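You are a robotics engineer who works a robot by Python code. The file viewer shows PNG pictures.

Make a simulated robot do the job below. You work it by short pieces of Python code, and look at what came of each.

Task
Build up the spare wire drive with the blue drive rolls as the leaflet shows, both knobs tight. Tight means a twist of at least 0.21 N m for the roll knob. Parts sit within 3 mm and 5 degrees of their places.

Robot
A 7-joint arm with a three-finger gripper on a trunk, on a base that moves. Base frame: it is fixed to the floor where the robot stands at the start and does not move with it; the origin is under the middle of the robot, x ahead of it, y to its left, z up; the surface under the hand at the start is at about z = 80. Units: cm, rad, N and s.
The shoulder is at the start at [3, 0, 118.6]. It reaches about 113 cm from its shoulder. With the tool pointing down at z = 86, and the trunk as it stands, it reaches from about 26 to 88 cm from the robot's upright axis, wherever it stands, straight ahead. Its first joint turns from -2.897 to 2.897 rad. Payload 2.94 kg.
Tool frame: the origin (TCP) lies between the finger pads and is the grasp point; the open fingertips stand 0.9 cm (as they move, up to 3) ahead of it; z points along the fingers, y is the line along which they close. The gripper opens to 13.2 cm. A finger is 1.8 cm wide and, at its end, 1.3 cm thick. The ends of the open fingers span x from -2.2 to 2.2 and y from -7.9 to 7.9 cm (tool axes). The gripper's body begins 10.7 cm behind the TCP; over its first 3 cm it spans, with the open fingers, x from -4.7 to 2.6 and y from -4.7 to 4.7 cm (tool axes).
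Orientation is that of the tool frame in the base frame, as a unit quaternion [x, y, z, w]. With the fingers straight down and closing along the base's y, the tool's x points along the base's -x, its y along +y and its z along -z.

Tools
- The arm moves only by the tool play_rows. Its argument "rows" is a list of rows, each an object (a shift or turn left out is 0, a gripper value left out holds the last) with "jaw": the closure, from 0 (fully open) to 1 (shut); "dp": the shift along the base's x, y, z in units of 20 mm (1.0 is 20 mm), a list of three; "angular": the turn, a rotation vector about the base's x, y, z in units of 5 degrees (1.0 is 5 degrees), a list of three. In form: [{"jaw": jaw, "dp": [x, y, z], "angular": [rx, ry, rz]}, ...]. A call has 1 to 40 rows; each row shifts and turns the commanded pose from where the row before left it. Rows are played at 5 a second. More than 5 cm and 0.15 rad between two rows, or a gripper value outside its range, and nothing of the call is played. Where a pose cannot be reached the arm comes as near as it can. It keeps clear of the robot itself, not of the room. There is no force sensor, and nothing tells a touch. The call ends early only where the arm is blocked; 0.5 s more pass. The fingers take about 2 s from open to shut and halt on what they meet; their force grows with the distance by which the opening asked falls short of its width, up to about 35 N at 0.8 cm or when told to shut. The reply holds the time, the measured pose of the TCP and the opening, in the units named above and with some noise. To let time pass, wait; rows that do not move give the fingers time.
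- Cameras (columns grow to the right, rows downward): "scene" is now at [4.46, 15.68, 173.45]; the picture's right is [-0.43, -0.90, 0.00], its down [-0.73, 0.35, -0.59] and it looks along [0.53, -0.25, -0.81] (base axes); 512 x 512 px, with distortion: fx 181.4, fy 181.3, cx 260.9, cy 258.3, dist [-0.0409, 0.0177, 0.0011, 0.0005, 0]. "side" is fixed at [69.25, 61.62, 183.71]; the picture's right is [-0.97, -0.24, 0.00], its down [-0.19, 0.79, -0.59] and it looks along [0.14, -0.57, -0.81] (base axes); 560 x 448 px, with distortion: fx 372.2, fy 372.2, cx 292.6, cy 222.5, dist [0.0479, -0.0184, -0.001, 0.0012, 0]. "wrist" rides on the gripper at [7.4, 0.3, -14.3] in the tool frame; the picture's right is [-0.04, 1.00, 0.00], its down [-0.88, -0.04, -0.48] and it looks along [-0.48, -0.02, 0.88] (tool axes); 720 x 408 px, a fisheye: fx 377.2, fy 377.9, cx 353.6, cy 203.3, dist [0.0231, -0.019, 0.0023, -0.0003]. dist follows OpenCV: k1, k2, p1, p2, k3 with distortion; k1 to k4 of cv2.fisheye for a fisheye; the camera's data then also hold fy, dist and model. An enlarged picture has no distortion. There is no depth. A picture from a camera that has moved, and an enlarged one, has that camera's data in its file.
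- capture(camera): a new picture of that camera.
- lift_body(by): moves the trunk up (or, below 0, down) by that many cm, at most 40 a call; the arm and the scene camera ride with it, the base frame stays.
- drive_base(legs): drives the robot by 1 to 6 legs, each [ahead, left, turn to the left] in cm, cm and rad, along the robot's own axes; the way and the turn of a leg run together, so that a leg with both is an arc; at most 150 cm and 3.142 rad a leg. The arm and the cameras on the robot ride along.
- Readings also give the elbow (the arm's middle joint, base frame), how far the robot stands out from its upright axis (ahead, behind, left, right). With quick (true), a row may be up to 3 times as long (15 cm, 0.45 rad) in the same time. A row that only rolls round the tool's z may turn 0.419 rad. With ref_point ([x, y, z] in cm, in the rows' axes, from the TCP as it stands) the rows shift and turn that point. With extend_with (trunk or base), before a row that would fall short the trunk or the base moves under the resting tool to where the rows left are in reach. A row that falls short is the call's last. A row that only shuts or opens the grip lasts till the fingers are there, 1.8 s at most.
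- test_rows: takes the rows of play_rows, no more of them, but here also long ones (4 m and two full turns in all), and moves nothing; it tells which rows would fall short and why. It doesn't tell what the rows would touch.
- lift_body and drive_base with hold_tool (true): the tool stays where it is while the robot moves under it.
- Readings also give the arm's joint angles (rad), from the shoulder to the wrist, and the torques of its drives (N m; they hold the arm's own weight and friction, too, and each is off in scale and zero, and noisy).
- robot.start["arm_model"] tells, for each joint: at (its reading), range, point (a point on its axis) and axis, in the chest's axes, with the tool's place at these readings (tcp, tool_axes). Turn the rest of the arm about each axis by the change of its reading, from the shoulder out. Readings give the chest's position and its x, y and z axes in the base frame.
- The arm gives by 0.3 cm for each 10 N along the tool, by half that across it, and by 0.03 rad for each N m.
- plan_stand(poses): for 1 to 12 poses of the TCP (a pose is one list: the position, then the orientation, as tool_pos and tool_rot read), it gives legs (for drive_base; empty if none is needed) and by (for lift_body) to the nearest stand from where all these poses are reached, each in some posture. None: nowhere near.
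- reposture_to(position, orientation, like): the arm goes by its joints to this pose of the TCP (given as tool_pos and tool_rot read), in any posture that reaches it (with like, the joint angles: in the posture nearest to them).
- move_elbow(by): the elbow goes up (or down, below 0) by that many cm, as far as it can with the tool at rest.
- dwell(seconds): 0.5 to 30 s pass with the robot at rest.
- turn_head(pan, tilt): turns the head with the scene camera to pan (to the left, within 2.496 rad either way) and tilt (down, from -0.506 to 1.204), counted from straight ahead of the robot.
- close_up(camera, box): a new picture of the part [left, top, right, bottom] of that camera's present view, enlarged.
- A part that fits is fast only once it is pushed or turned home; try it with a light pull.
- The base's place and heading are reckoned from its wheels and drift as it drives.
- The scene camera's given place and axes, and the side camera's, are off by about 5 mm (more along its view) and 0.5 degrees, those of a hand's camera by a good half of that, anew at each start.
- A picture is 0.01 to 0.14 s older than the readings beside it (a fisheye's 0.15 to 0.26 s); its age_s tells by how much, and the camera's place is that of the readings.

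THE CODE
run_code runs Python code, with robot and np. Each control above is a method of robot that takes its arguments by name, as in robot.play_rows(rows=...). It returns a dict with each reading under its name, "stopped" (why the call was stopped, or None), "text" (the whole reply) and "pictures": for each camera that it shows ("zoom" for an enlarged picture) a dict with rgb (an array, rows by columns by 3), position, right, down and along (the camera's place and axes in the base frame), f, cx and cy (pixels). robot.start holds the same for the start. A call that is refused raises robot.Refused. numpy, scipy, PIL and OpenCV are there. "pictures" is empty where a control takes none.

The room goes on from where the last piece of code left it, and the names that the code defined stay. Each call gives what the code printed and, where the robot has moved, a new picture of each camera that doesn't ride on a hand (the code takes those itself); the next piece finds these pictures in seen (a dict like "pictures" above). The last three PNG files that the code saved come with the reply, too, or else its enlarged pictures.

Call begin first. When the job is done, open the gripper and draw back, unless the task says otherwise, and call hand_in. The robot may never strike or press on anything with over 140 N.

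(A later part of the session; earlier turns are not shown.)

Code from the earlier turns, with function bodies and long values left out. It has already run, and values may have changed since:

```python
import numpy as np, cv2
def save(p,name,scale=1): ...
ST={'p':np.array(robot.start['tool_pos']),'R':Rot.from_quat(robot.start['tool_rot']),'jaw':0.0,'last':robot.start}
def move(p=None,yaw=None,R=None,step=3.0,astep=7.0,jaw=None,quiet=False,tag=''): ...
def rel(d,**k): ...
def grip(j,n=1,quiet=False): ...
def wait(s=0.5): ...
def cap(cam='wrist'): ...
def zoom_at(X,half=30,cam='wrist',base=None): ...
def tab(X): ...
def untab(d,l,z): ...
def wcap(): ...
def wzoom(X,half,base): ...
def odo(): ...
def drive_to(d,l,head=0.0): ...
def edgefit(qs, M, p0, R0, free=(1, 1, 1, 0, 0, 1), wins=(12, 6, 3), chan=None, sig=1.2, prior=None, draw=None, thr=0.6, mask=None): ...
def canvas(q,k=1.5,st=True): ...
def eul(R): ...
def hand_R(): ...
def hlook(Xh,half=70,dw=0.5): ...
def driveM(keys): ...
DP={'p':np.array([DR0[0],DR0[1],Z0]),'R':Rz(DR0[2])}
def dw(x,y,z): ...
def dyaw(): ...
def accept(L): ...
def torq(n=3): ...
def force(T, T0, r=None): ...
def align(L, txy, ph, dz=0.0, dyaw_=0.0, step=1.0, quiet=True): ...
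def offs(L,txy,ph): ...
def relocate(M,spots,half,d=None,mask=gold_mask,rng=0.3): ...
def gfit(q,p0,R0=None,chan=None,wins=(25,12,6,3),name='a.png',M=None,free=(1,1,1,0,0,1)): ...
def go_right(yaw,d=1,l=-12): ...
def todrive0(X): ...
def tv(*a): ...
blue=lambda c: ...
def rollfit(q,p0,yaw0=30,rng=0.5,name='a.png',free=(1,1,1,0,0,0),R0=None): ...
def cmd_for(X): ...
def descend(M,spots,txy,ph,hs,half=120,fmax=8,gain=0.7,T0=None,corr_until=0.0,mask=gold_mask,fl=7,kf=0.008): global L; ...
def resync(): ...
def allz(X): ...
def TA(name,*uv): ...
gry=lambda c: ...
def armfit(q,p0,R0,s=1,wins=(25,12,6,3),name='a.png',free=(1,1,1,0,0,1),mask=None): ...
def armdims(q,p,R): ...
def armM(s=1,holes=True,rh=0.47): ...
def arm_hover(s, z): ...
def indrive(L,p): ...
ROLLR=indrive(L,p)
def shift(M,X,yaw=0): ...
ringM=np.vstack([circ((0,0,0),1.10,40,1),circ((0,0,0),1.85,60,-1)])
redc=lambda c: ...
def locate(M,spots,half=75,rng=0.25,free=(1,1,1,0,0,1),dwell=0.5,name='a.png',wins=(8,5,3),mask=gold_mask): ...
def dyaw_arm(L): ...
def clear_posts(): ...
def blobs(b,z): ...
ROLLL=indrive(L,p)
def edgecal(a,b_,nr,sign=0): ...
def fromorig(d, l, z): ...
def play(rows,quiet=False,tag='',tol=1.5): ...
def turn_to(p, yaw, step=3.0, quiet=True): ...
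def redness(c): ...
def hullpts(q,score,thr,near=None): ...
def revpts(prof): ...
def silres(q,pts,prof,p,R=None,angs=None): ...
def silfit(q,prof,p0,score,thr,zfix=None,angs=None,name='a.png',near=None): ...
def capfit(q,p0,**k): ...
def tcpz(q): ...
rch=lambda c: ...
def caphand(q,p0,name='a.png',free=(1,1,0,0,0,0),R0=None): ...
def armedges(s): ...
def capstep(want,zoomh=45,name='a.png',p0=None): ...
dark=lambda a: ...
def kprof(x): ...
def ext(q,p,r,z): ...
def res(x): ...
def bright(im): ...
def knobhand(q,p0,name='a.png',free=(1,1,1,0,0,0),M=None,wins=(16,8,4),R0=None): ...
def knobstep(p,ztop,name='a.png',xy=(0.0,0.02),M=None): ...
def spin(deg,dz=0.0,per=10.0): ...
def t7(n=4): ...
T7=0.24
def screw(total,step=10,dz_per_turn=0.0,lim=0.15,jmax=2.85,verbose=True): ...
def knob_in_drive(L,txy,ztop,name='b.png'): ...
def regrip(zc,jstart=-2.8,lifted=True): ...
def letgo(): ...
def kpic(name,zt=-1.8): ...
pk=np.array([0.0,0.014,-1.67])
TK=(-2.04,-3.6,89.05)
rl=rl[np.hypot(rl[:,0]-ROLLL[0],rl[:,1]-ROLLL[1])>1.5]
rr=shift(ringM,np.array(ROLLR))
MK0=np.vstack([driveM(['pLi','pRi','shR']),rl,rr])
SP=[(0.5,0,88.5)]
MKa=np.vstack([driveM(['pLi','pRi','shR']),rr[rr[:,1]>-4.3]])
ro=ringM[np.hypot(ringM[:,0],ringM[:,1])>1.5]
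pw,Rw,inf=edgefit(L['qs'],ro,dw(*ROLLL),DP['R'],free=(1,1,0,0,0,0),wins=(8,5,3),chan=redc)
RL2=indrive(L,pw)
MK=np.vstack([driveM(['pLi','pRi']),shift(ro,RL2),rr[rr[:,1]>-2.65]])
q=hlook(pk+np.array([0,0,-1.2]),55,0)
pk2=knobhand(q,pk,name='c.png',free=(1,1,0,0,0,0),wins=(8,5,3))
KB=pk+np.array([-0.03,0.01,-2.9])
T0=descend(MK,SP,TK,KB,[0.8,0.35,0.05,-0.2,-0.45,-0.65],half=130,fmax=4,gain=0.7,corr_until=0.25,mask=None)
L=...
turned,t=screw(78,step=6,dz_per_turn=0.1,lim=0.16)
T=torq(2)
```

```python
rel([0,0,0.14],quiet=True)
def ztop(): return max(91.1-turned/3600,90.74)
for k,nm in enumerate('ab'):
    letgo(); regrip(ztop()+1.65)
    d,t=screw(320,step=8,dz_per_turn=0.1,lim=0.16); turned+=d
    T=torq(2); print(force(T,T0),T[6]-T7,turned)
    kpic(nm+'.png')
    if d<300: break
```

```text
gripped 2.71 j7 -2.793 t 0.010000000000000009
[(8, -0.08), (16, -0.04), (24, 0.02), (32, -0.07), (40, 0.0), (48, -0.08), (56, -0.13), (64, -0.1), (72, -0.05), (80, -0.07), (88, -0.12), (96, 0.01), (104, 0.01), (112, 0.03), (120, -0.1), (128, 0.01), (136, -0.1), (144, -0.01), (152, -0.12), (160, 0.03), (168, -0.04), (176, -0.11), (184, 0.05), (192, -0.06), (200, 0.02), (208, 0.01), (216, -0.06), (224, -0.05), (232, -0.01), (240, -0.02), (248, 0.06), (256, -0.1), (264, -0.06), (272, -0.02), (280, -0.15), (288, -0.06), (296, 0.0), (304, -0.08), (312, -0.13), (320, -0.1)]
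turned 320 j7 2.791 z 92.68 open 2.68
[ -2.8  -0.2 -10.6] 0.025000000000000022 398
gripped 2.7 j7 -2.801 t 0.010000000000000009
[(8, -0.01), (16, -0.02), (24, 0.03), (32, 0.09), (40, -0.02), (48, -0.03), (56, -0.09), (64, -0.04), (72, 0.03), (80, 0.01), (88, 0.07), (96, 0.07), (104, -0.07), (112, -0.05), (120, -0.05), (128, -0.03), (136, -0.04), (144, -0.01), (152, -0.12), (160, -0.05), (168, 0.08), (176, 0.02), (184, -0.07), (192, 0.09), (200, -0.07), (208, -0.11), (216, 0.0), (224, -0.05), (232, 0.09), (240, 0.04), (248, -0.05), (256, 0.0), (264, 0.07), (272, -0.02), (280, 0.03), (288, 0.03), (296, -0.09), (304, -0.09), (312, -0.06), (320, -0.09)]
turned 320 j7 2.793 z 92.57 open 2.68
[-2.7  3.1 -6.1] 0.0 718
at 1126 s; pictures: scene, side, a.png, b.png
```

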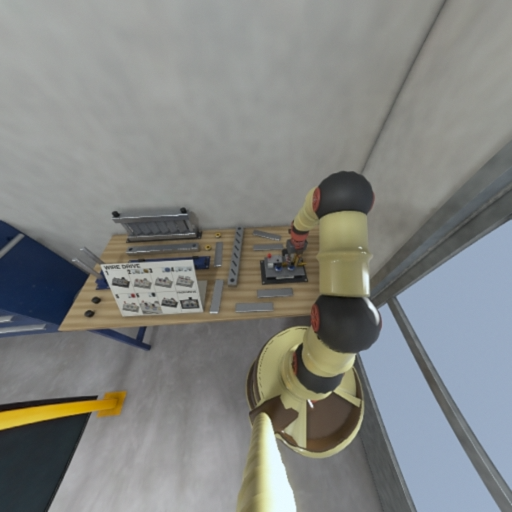

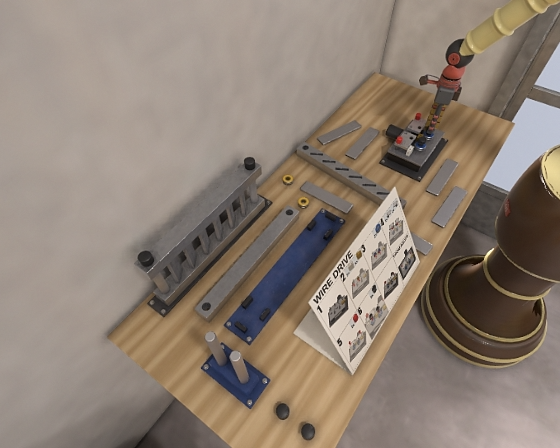

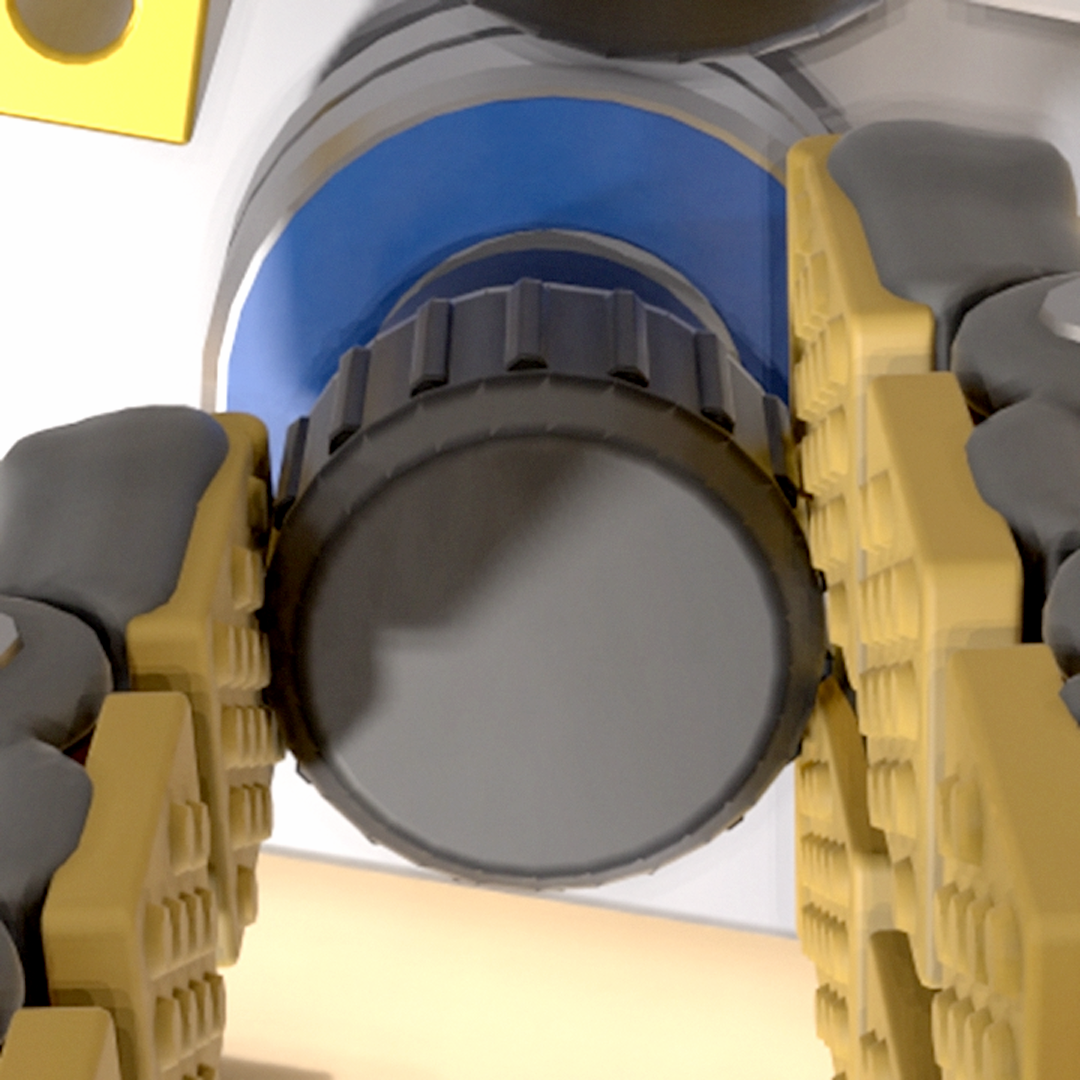

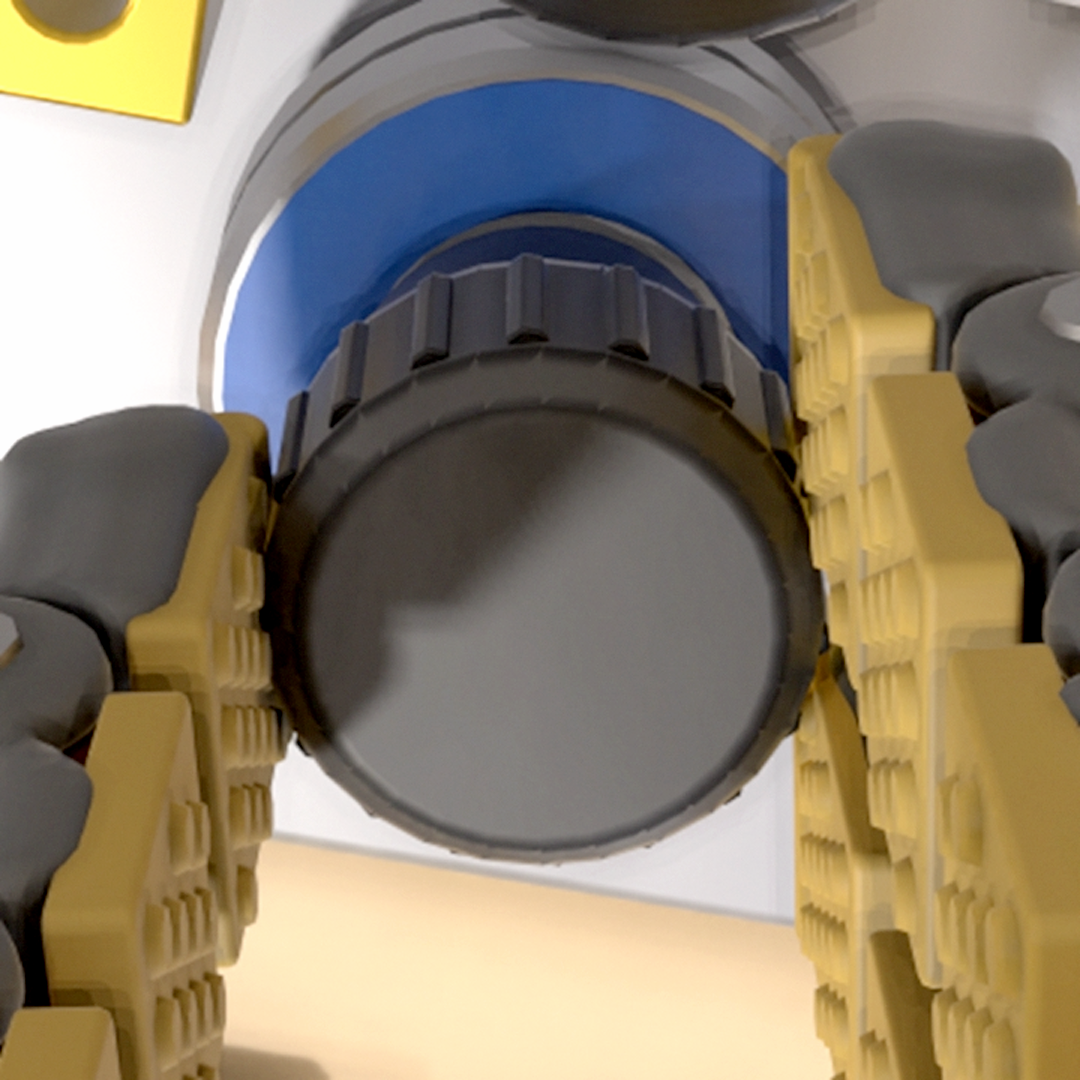

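```python
rel([0,0,-0.12],quiet=True)
for k,nm in enumerate('ab'):
    letgo(); regrip(ztop()+1.65)
    d,t=screw(320,step=(8,5)[k],dz_per_turn=0.2,lim=0.15); turned+=d
    T=torq(2); print(force(T,T0),T[6]-T7,turned)
    kpic(nm+'.png')
    if d<300: break
```

```text
gripped 2.76 j7 -2.812 t -0.01999999999999999
[(8, 0.07), (16, 0.08), (24, 0.08), (32, 0.04), (40, -0.09), (48, 0.0), (56, 0.0), (64, 0.03), (72, 0.04), (80, -0.06), (88, 0.03), (96, 0.06), (104, -0.04), (112, -0.01), (120, -0.09), (128, -0.18), ('recheck', np.float64(0.06)), (136, 0.01), (144, -0.03), (152, 0.02), (160, 0.01), (168, -0.07), (176, -0.06), (184, -0.01), (192, 0.04), (200, -0.13), (208, -0.07), (216, -0.03), (224, 0.0), (232, 0.06), (240, -0.05), (248, 0.05), (256, 0.0), (264, 0.03), (272, -0.04), (280, 0.02), (288, 0.0), (296, -0.04), (304, -0.05), (312, 0.0), (320, -0.14)]
turned 320 j7 2.793 z 92.76 open 2.76
[ 1.1  2.6 -1.2] -0.0050000000000000044 1038
gripped 2.74 j7 -2.803 t -0.04999999999999999
[(5, 0.02), (10, 0.03), (15, -0.03), (20, -0.06), (25, 0.01), (30, 0.02), (35, 0.05), (40, 0.02), (45, 0.02), (50, 0.05), (55, -0.11), (60, 0.02), (65, 0.0), (70, 0.06), (75, 0.01), (80, -0.04), (85, 0.02), (90, 0.02), (95, -0.05), (100, -0.01), (105, -0.16), ('recheck', np.float64(-0.04)), (110, 0.02), (115, 0.03), (120, -0.04), (125, 0.03), (130, 0.01), (135, 0.02), (140, 0.0), (145, 0.05), (150, 0.05), (155, 0.0), (160, 0.01), (165, -0.01), (170, -0.05), (175, 0.02), (180, 0.06), (185, 0.01), (190, 0.05), (195, -0.1), (200, -0.03), (205, 0.04), (210, -0.01), (215, -0.03), (220, -0.04), (225, 0.02), (230, 0.0), (235, -0.01), (240, -0.13), (245, 0.0), (250, -0.06), (255, -0.08), (260, -0.08), (265, 0.01), (270, -0.01), (275, 0.0), (280, 0.01), (285, 0.0), (290, -0.01), (295, -0.02), (300, -0.01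), (305, -0.02), (310, -0.06), (315, -0.05), (320, -0.01)]
turned 320 j7 2.793 z 92.89 open 2.74
[ 0.5  2.5 -3.7] 0.04500000000000004 1358
at 1208 s; pictures: scene, side, a.png, b.png
```

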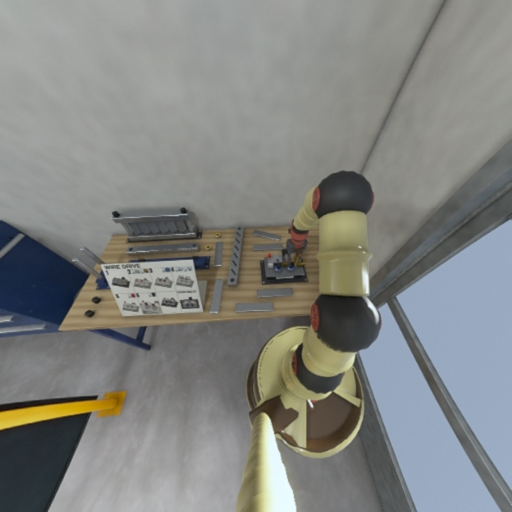

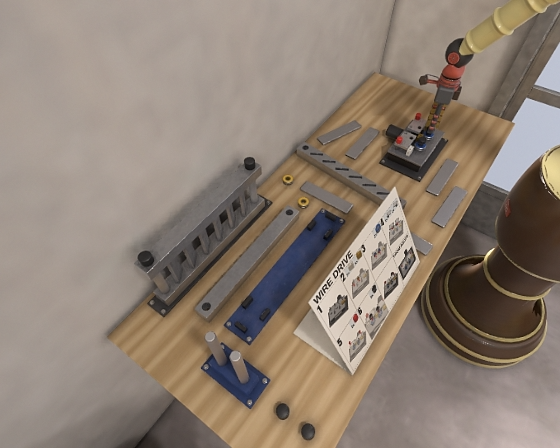

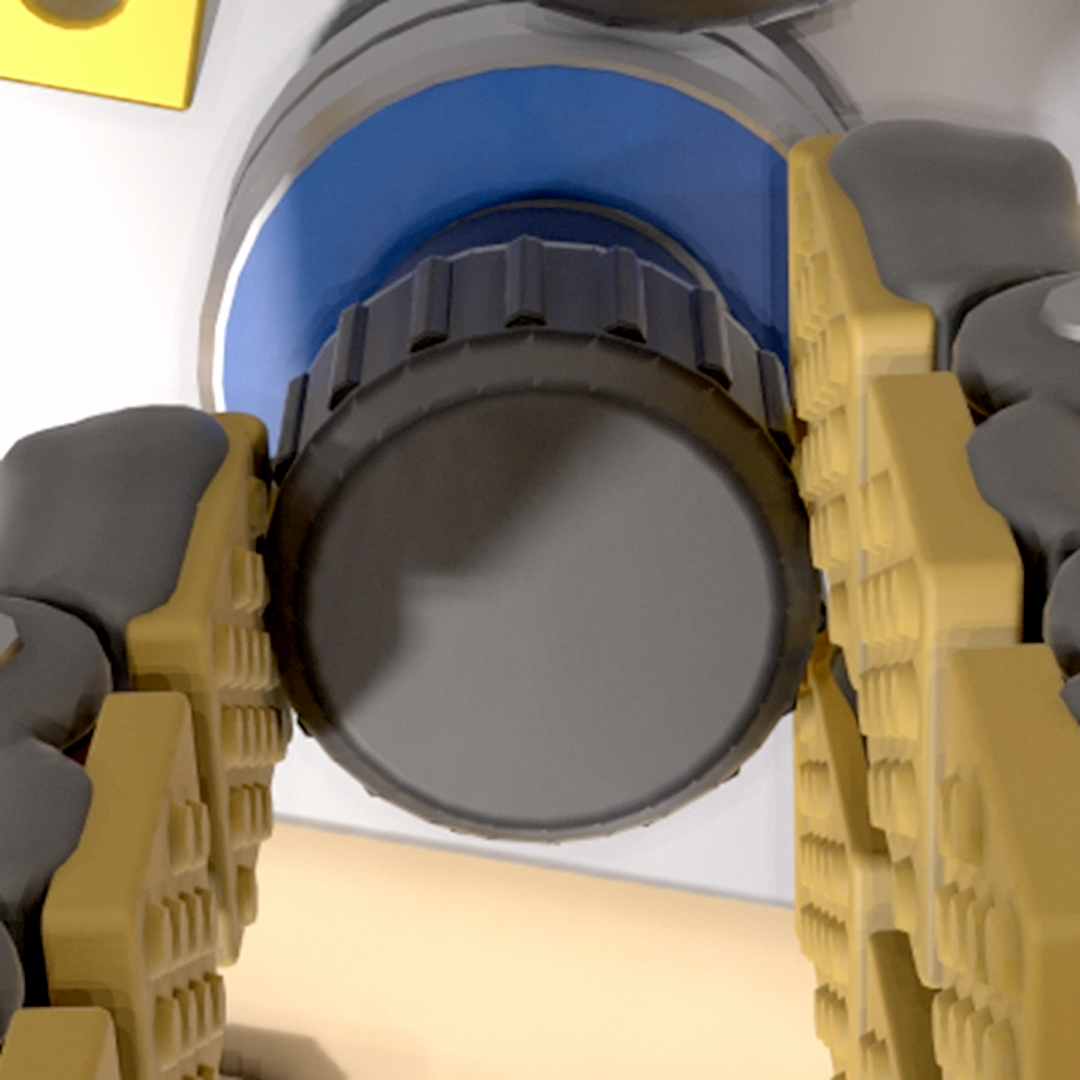

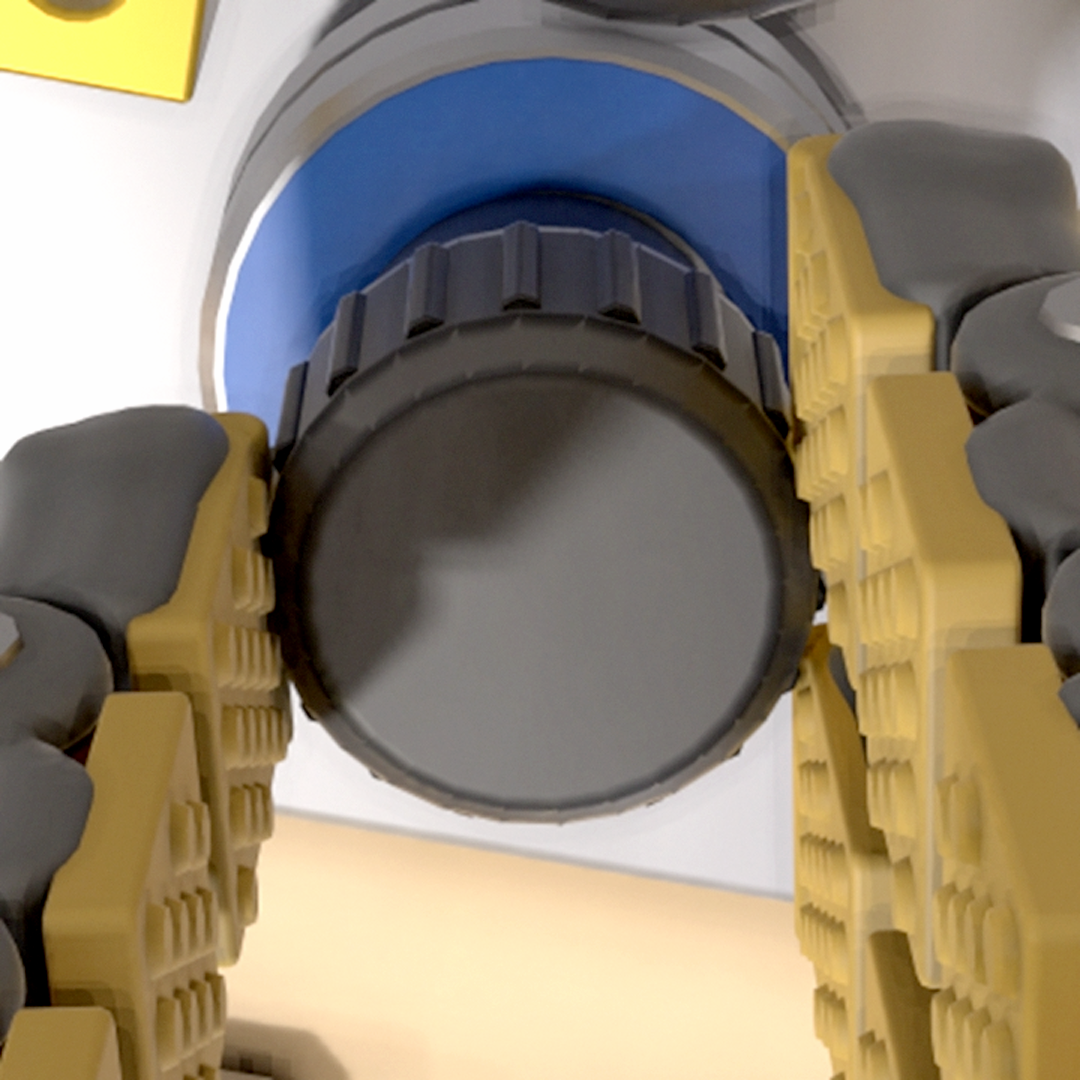

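```python
letgo()
spin(np.degrees(ST['last']['joint angles'][6]-1.454),per=14)
L=locate(MK,SP,half=130,rng=0.5,mask=None); print(L['info'],eul(L['Rh'])); accept(L)
e,h=offs(L,(-2.04,-3.6,90.76),np.array([0,0.015,-1.8])); print(e,h,ST['p'],ST['last']['tool_pos'])
p,p2=knob_in_drive(L,TK,90.78)
```

```text
{'n': 113, 'med': 0.36, 'inl': 0.88} [90.4   0.34  0.45]
[ 0.054 -0.029] 2.196 [ 49.271 -57.319  94.084] [49.12, -57.17, 94.66]
knob [ 0.067  0.016 -4.023] [ 0.  0. -0.] {'n': 96, 'med': 0.57, 'inl': 0.9}
knob [ 0.041  0.003 -3.964] [ 0.  0. -0.] {'n': 99, 'med': 1.01, 'inl': 0.63}
knob in drive [-2.027 -3.626 90.734] on-axis top z 90.79211275194537
at 1212 s; pictures: scene, side, a.png, b.png
```

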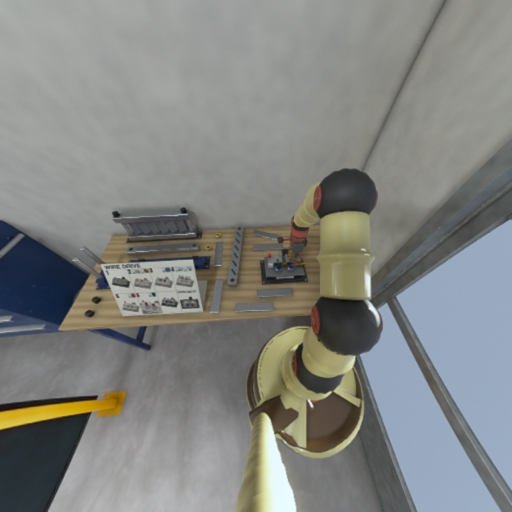

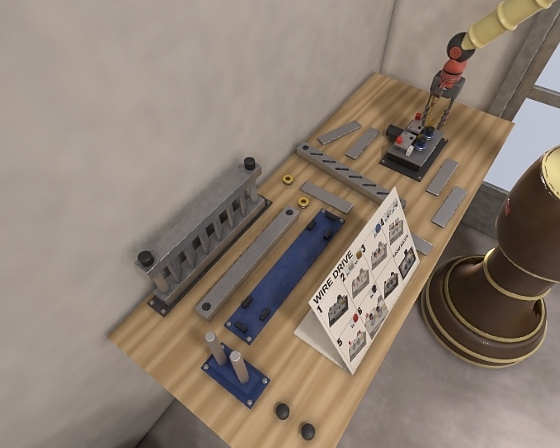

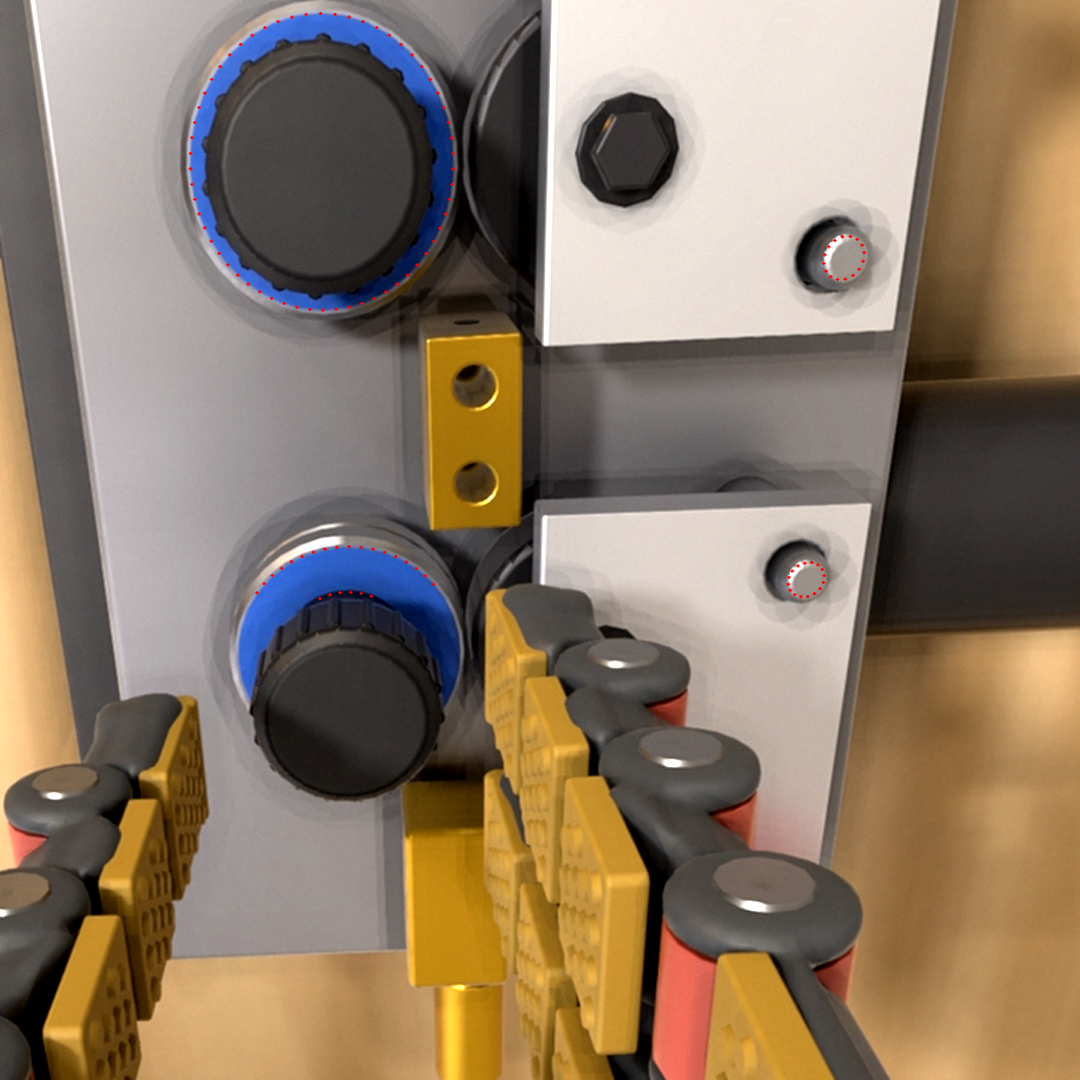

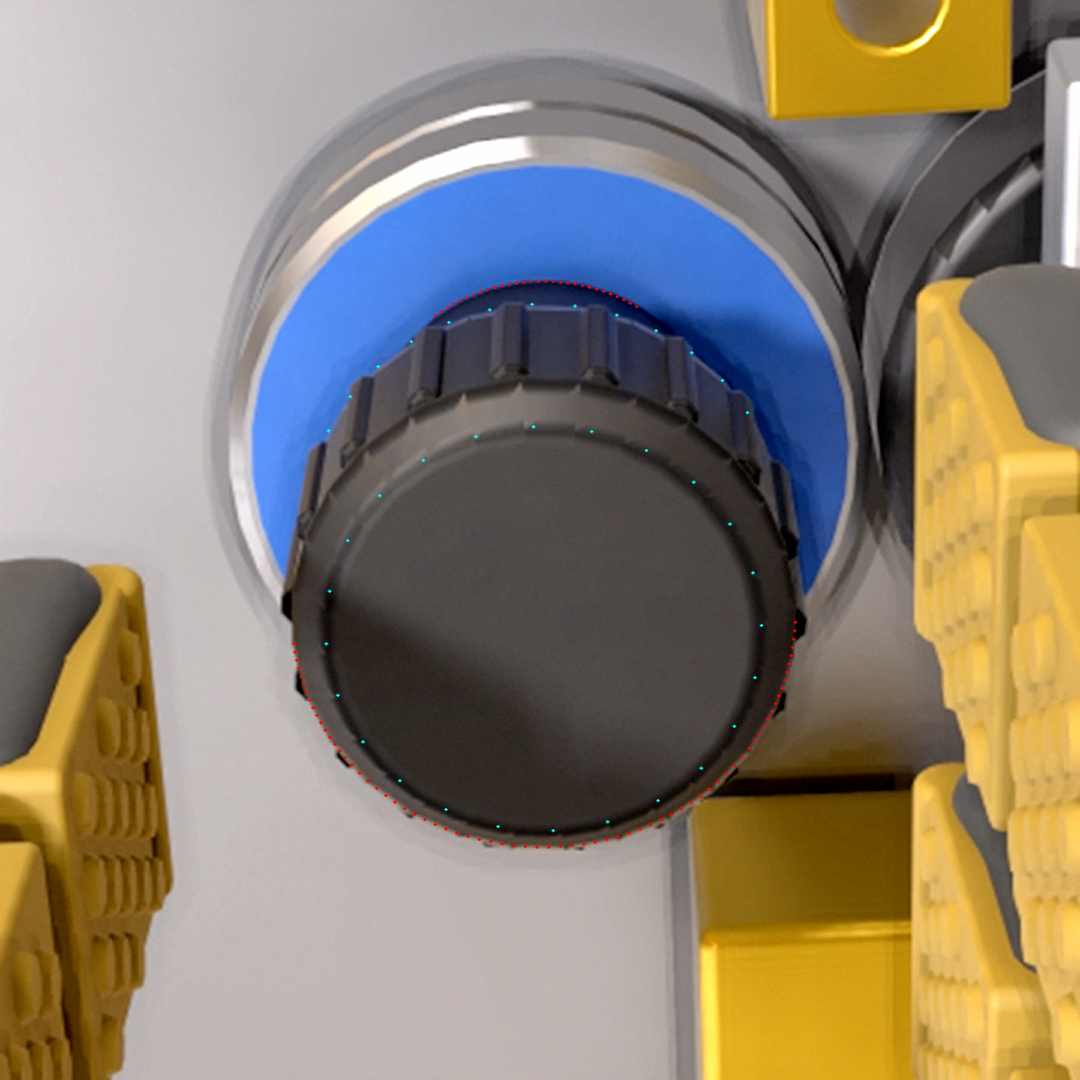

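```python
d=hand_R().apply([e[0],e[1],0]); d[2]=0; rel(d,quiet=True)
regrip(ST['p'][2]-h+0.06,jstart=-2.4)
kpic('a.png')
tl=[]
for i in range(75):
    if ST['last']['joint angles'][6]>2.76: print('range'); break
    r=spin(-4,-0.002); turned+=4
    v=r['joint torques'][6]-T7; tl.append(round(v,2))
    if len(tl)>2 and np.mean(tl[-3:])>0.35 or v>0.5: break
print(tl,turned,r['joint angles'][6])
qb=kpic('b.png')
```

```text
gripped 2.73 j7 -2.421 t 0.010000000000000009
[-0.01, -0.01, -0.03, -0.01, -0.06, -0.04, -0.02, 0.02, -0.02, 0.01, 0.03, 0.05, 0.06, 0.12, 0.02, 0.17, 0.18, 0.15, 0.17, 0.12, 0.24, 0.14, 0.2, 0.15, 0.24, 0.23, 0.29, 0.26, 0.29, 0.37, 0.31, 0.34, 0.23, 0.29, 0.38, 0.35, 0.43] 1506 0.166
at 1239 s; pictures: scene, side, a.png, b.png
```

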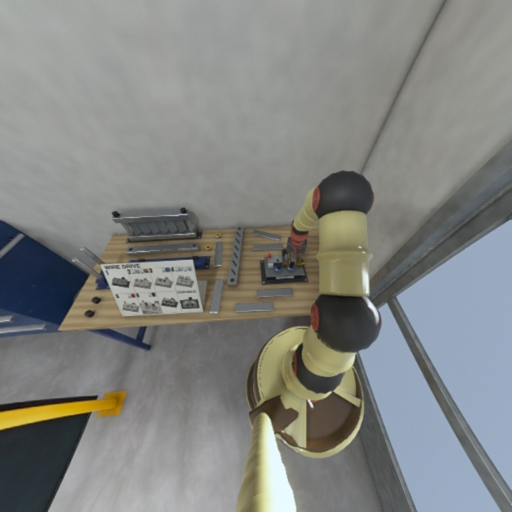

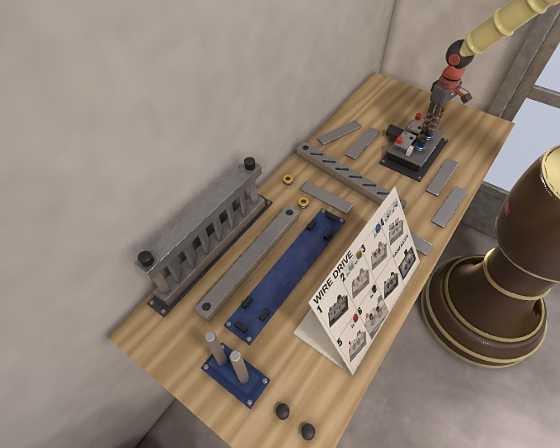

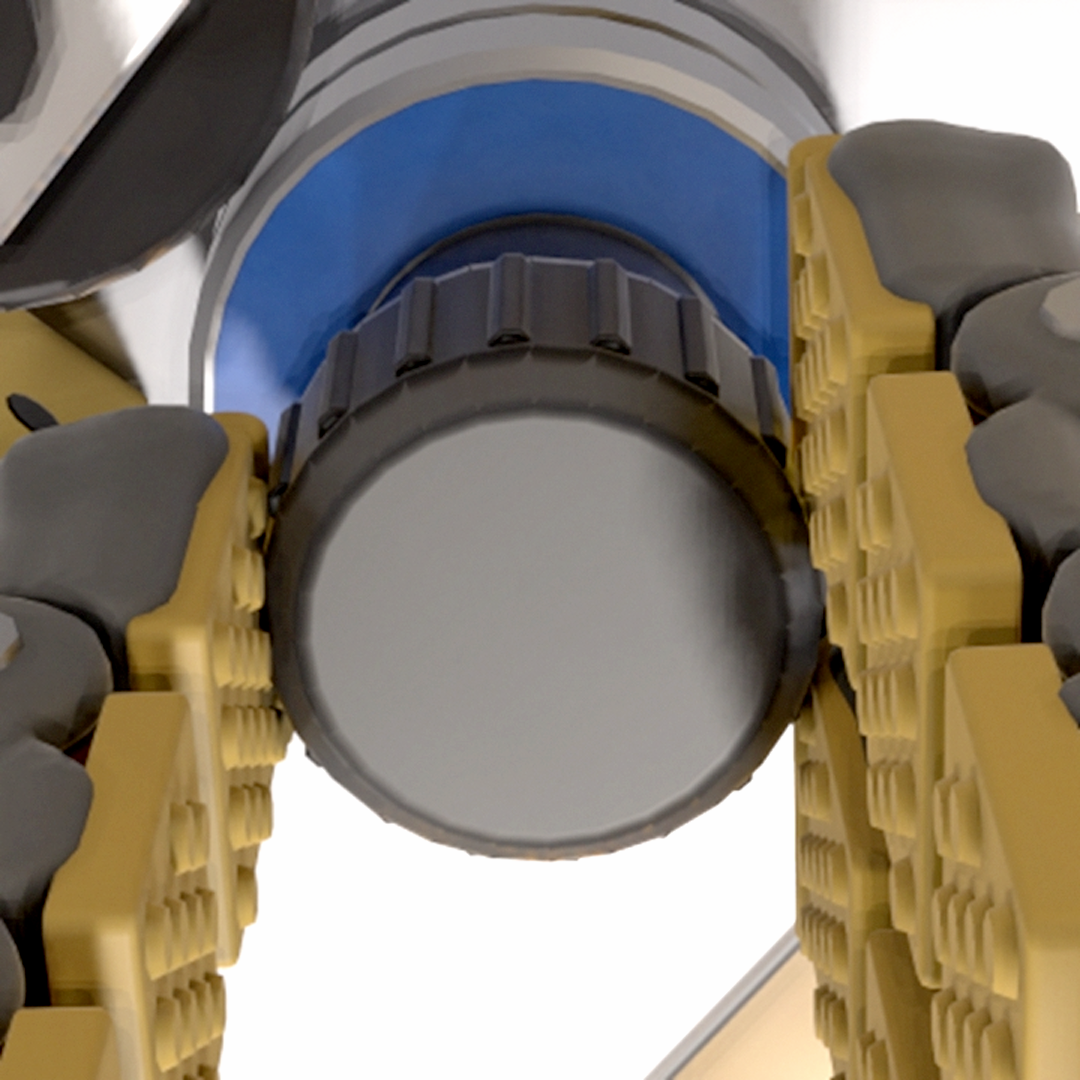

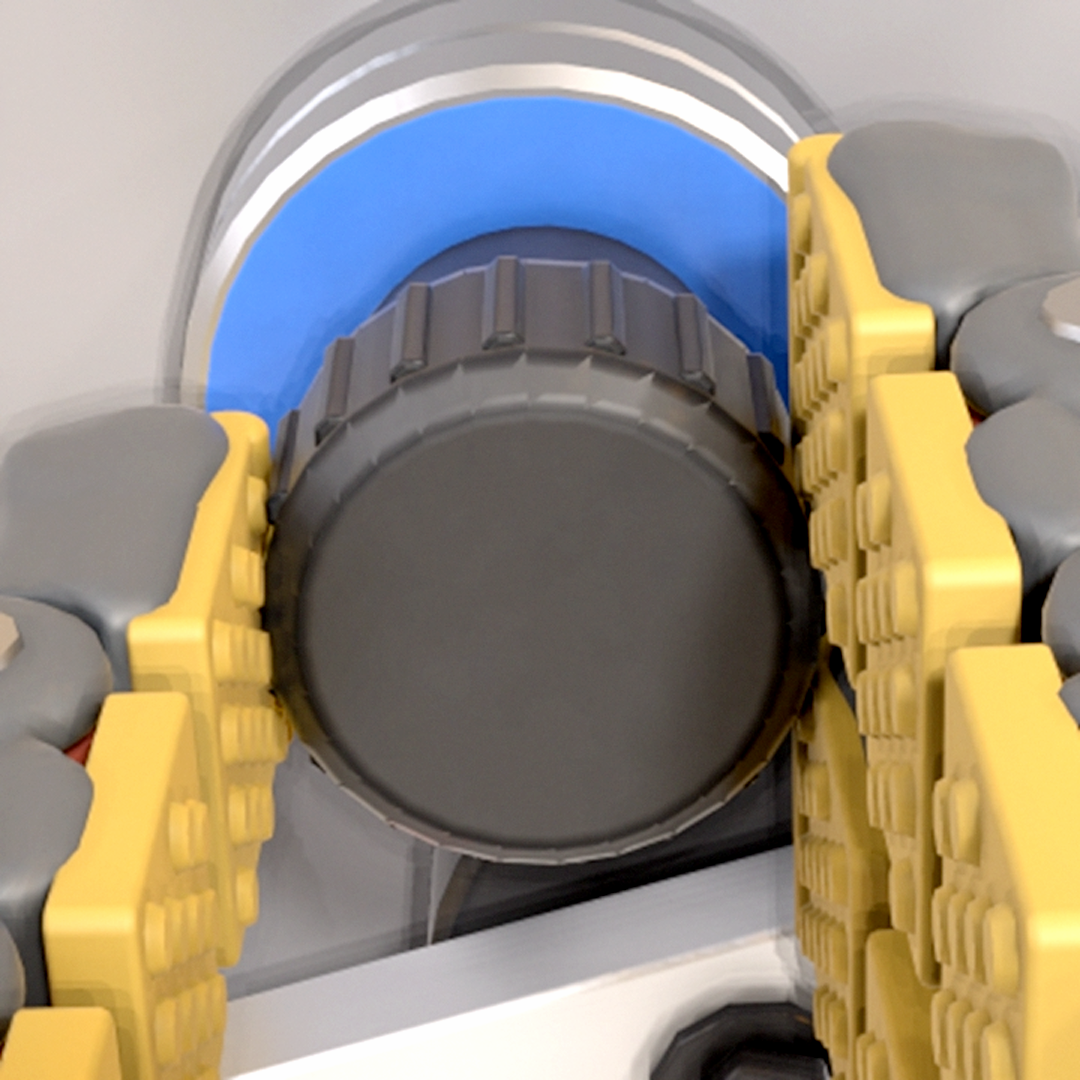

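```python
wait(1.0)
letgo()
rel([0,0,8],quiet=True)
grip(0.0); wait(1.0)
turn_to(dw(-3,0,104),dyaw())
wait(0.5); b=wcap()
q=wzoom(dw(1,0,88),190,b); im=canvas(q); save(np.ascontiguousarray(im[::-1,::-1]),'a.png')
s=cap('scene')
q=zoom_at(fromorig(52,32,94),55,'scene',s); save(cv2.resize(q['rgb'],None,fx=2.5,fy=2.5,interpolation=cv2.INTER_CUBIC),'b.png')
q=zoom_at(dw(0,0,87),40,'side',cap('side')); save(canvas(q),'c.png')
```

```text
grip t 1245.5 pos [49.09, -57.16, 102.36] err [-0.14  0.2   0.69] yaw [-35.38   0.22   0.07] roterr [ 0.07  0.22 -0.15] open 13.16 stop None
at 1248 s; pictures: scene, side, a.png, b.png, c.png
```

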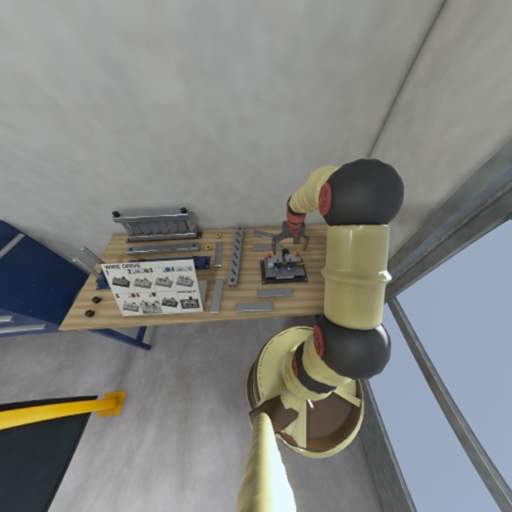

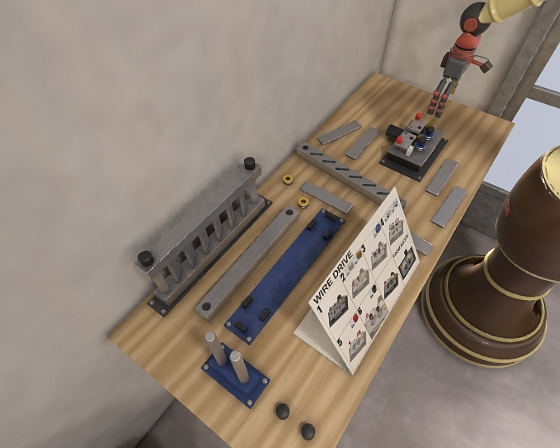

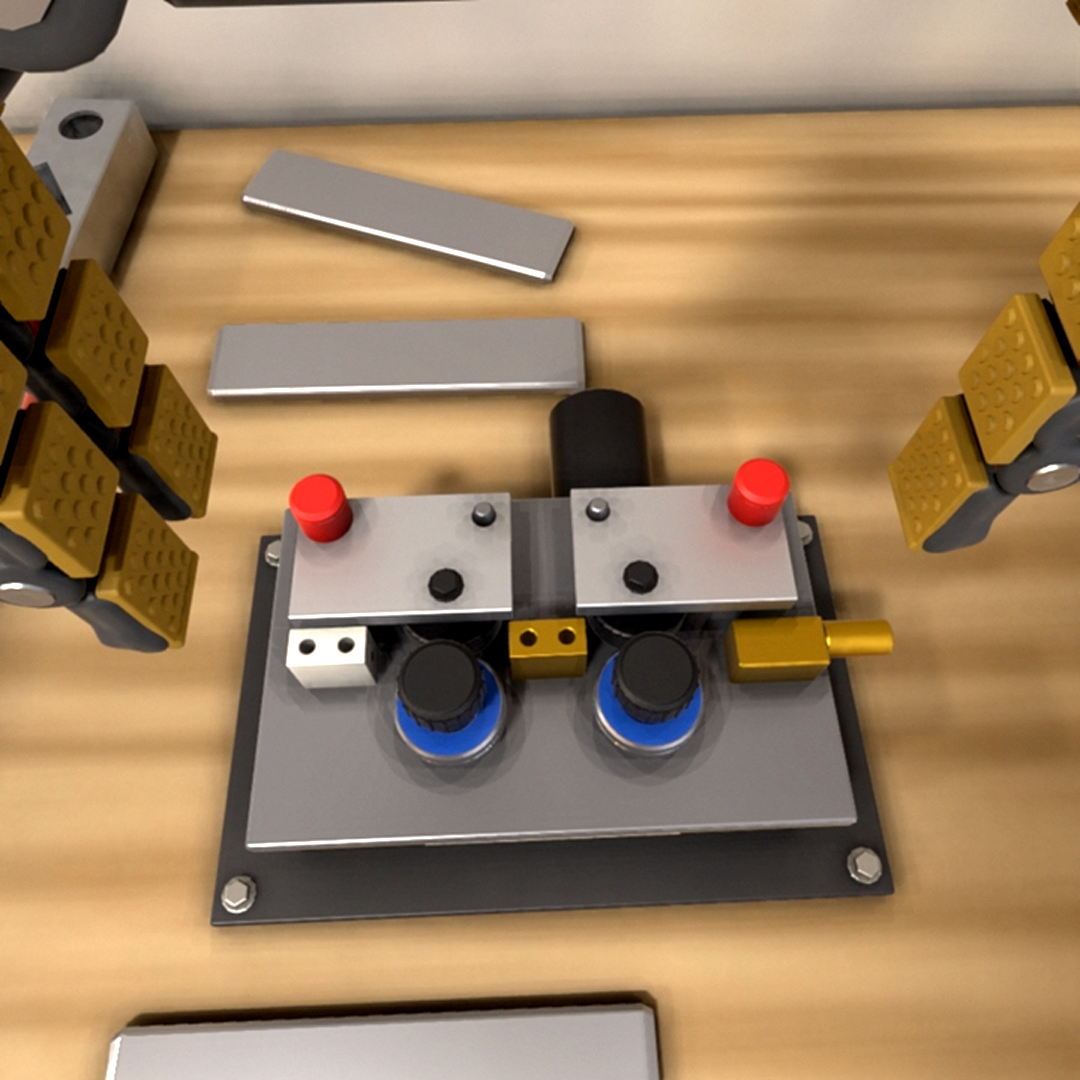

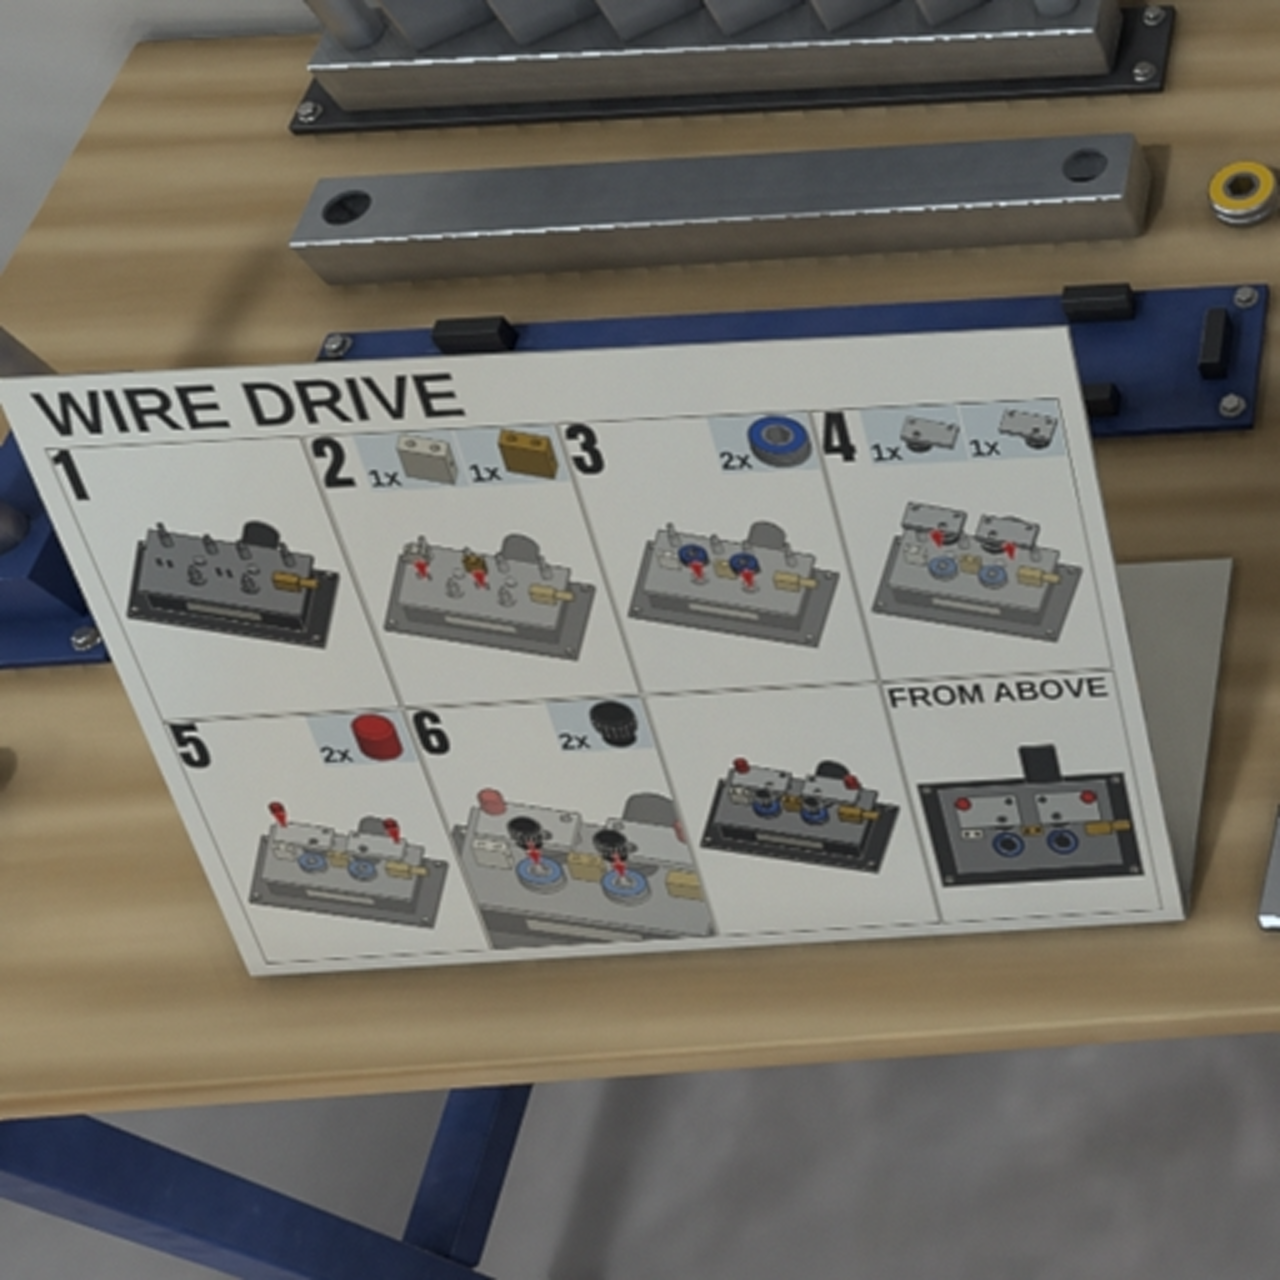

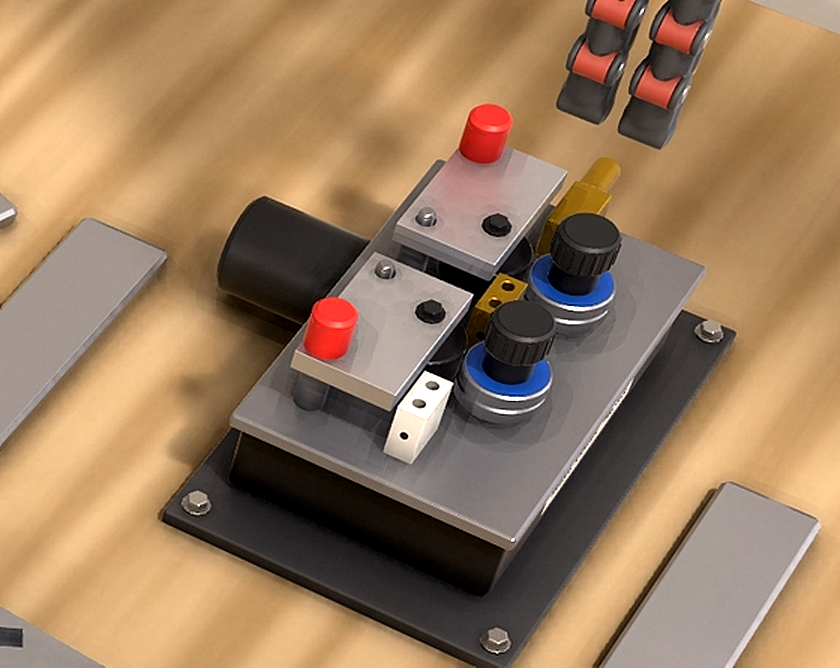

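```python
rel([0,0,14],quiet=True)
o=tab(np.r_[odo()[:2],0]); move(untab(o[0]+44,o[1]+2,118))
drive_to(2,-28)
wait(1.0)
s1=cap('side')['rgb']; s0=robot.start['pictures']['side']['rgb']
d=np.abs(cv2.GaussianBlur(s1.astype(np.float32),(3,3),0)-cv2.GaussianBlur(s0.astype(np.float32),(3,3),0)).max(2)
save(cv2.resize(np.hstack([s0,s1]),None,fx=1.6,fy=1.6,interpolation=cv2.INTER_CUBIC),'a.png')
save(cv2.resize(np.dstack([np.clip(d*3,0,255).astype(np.uint8)]*3),None,fx=2,fy=2),'b.png')
q=zoom_at(dw(0,0,87),40,'side',cap('side')); save(canvas(q),'c.png')
```

```text
t 1251.3 pos [40.26, -49.18, 118.74] err [-0.25  0.15  0.74] yaw [-18.64  -0.17  -0.38] roterr [-0.38 -0.17 -0.21] open 13.16 stop None
drive t 1253.3 pos [33.04, -41.05, 118.75] err [-0.05  0.17  0.75] yaw [-18.53  -0.32  -0.17] roterr [-0.17 -0.32  0.02] open 13.16 stop None
base [ -8.5   -26.73    0.056] [  1.986 -27.979   0.   ] [46.7, 29.9, 27.3, 27.0]
at 1254 s; pictures: scene, side, a.png, b.png, c.png
```

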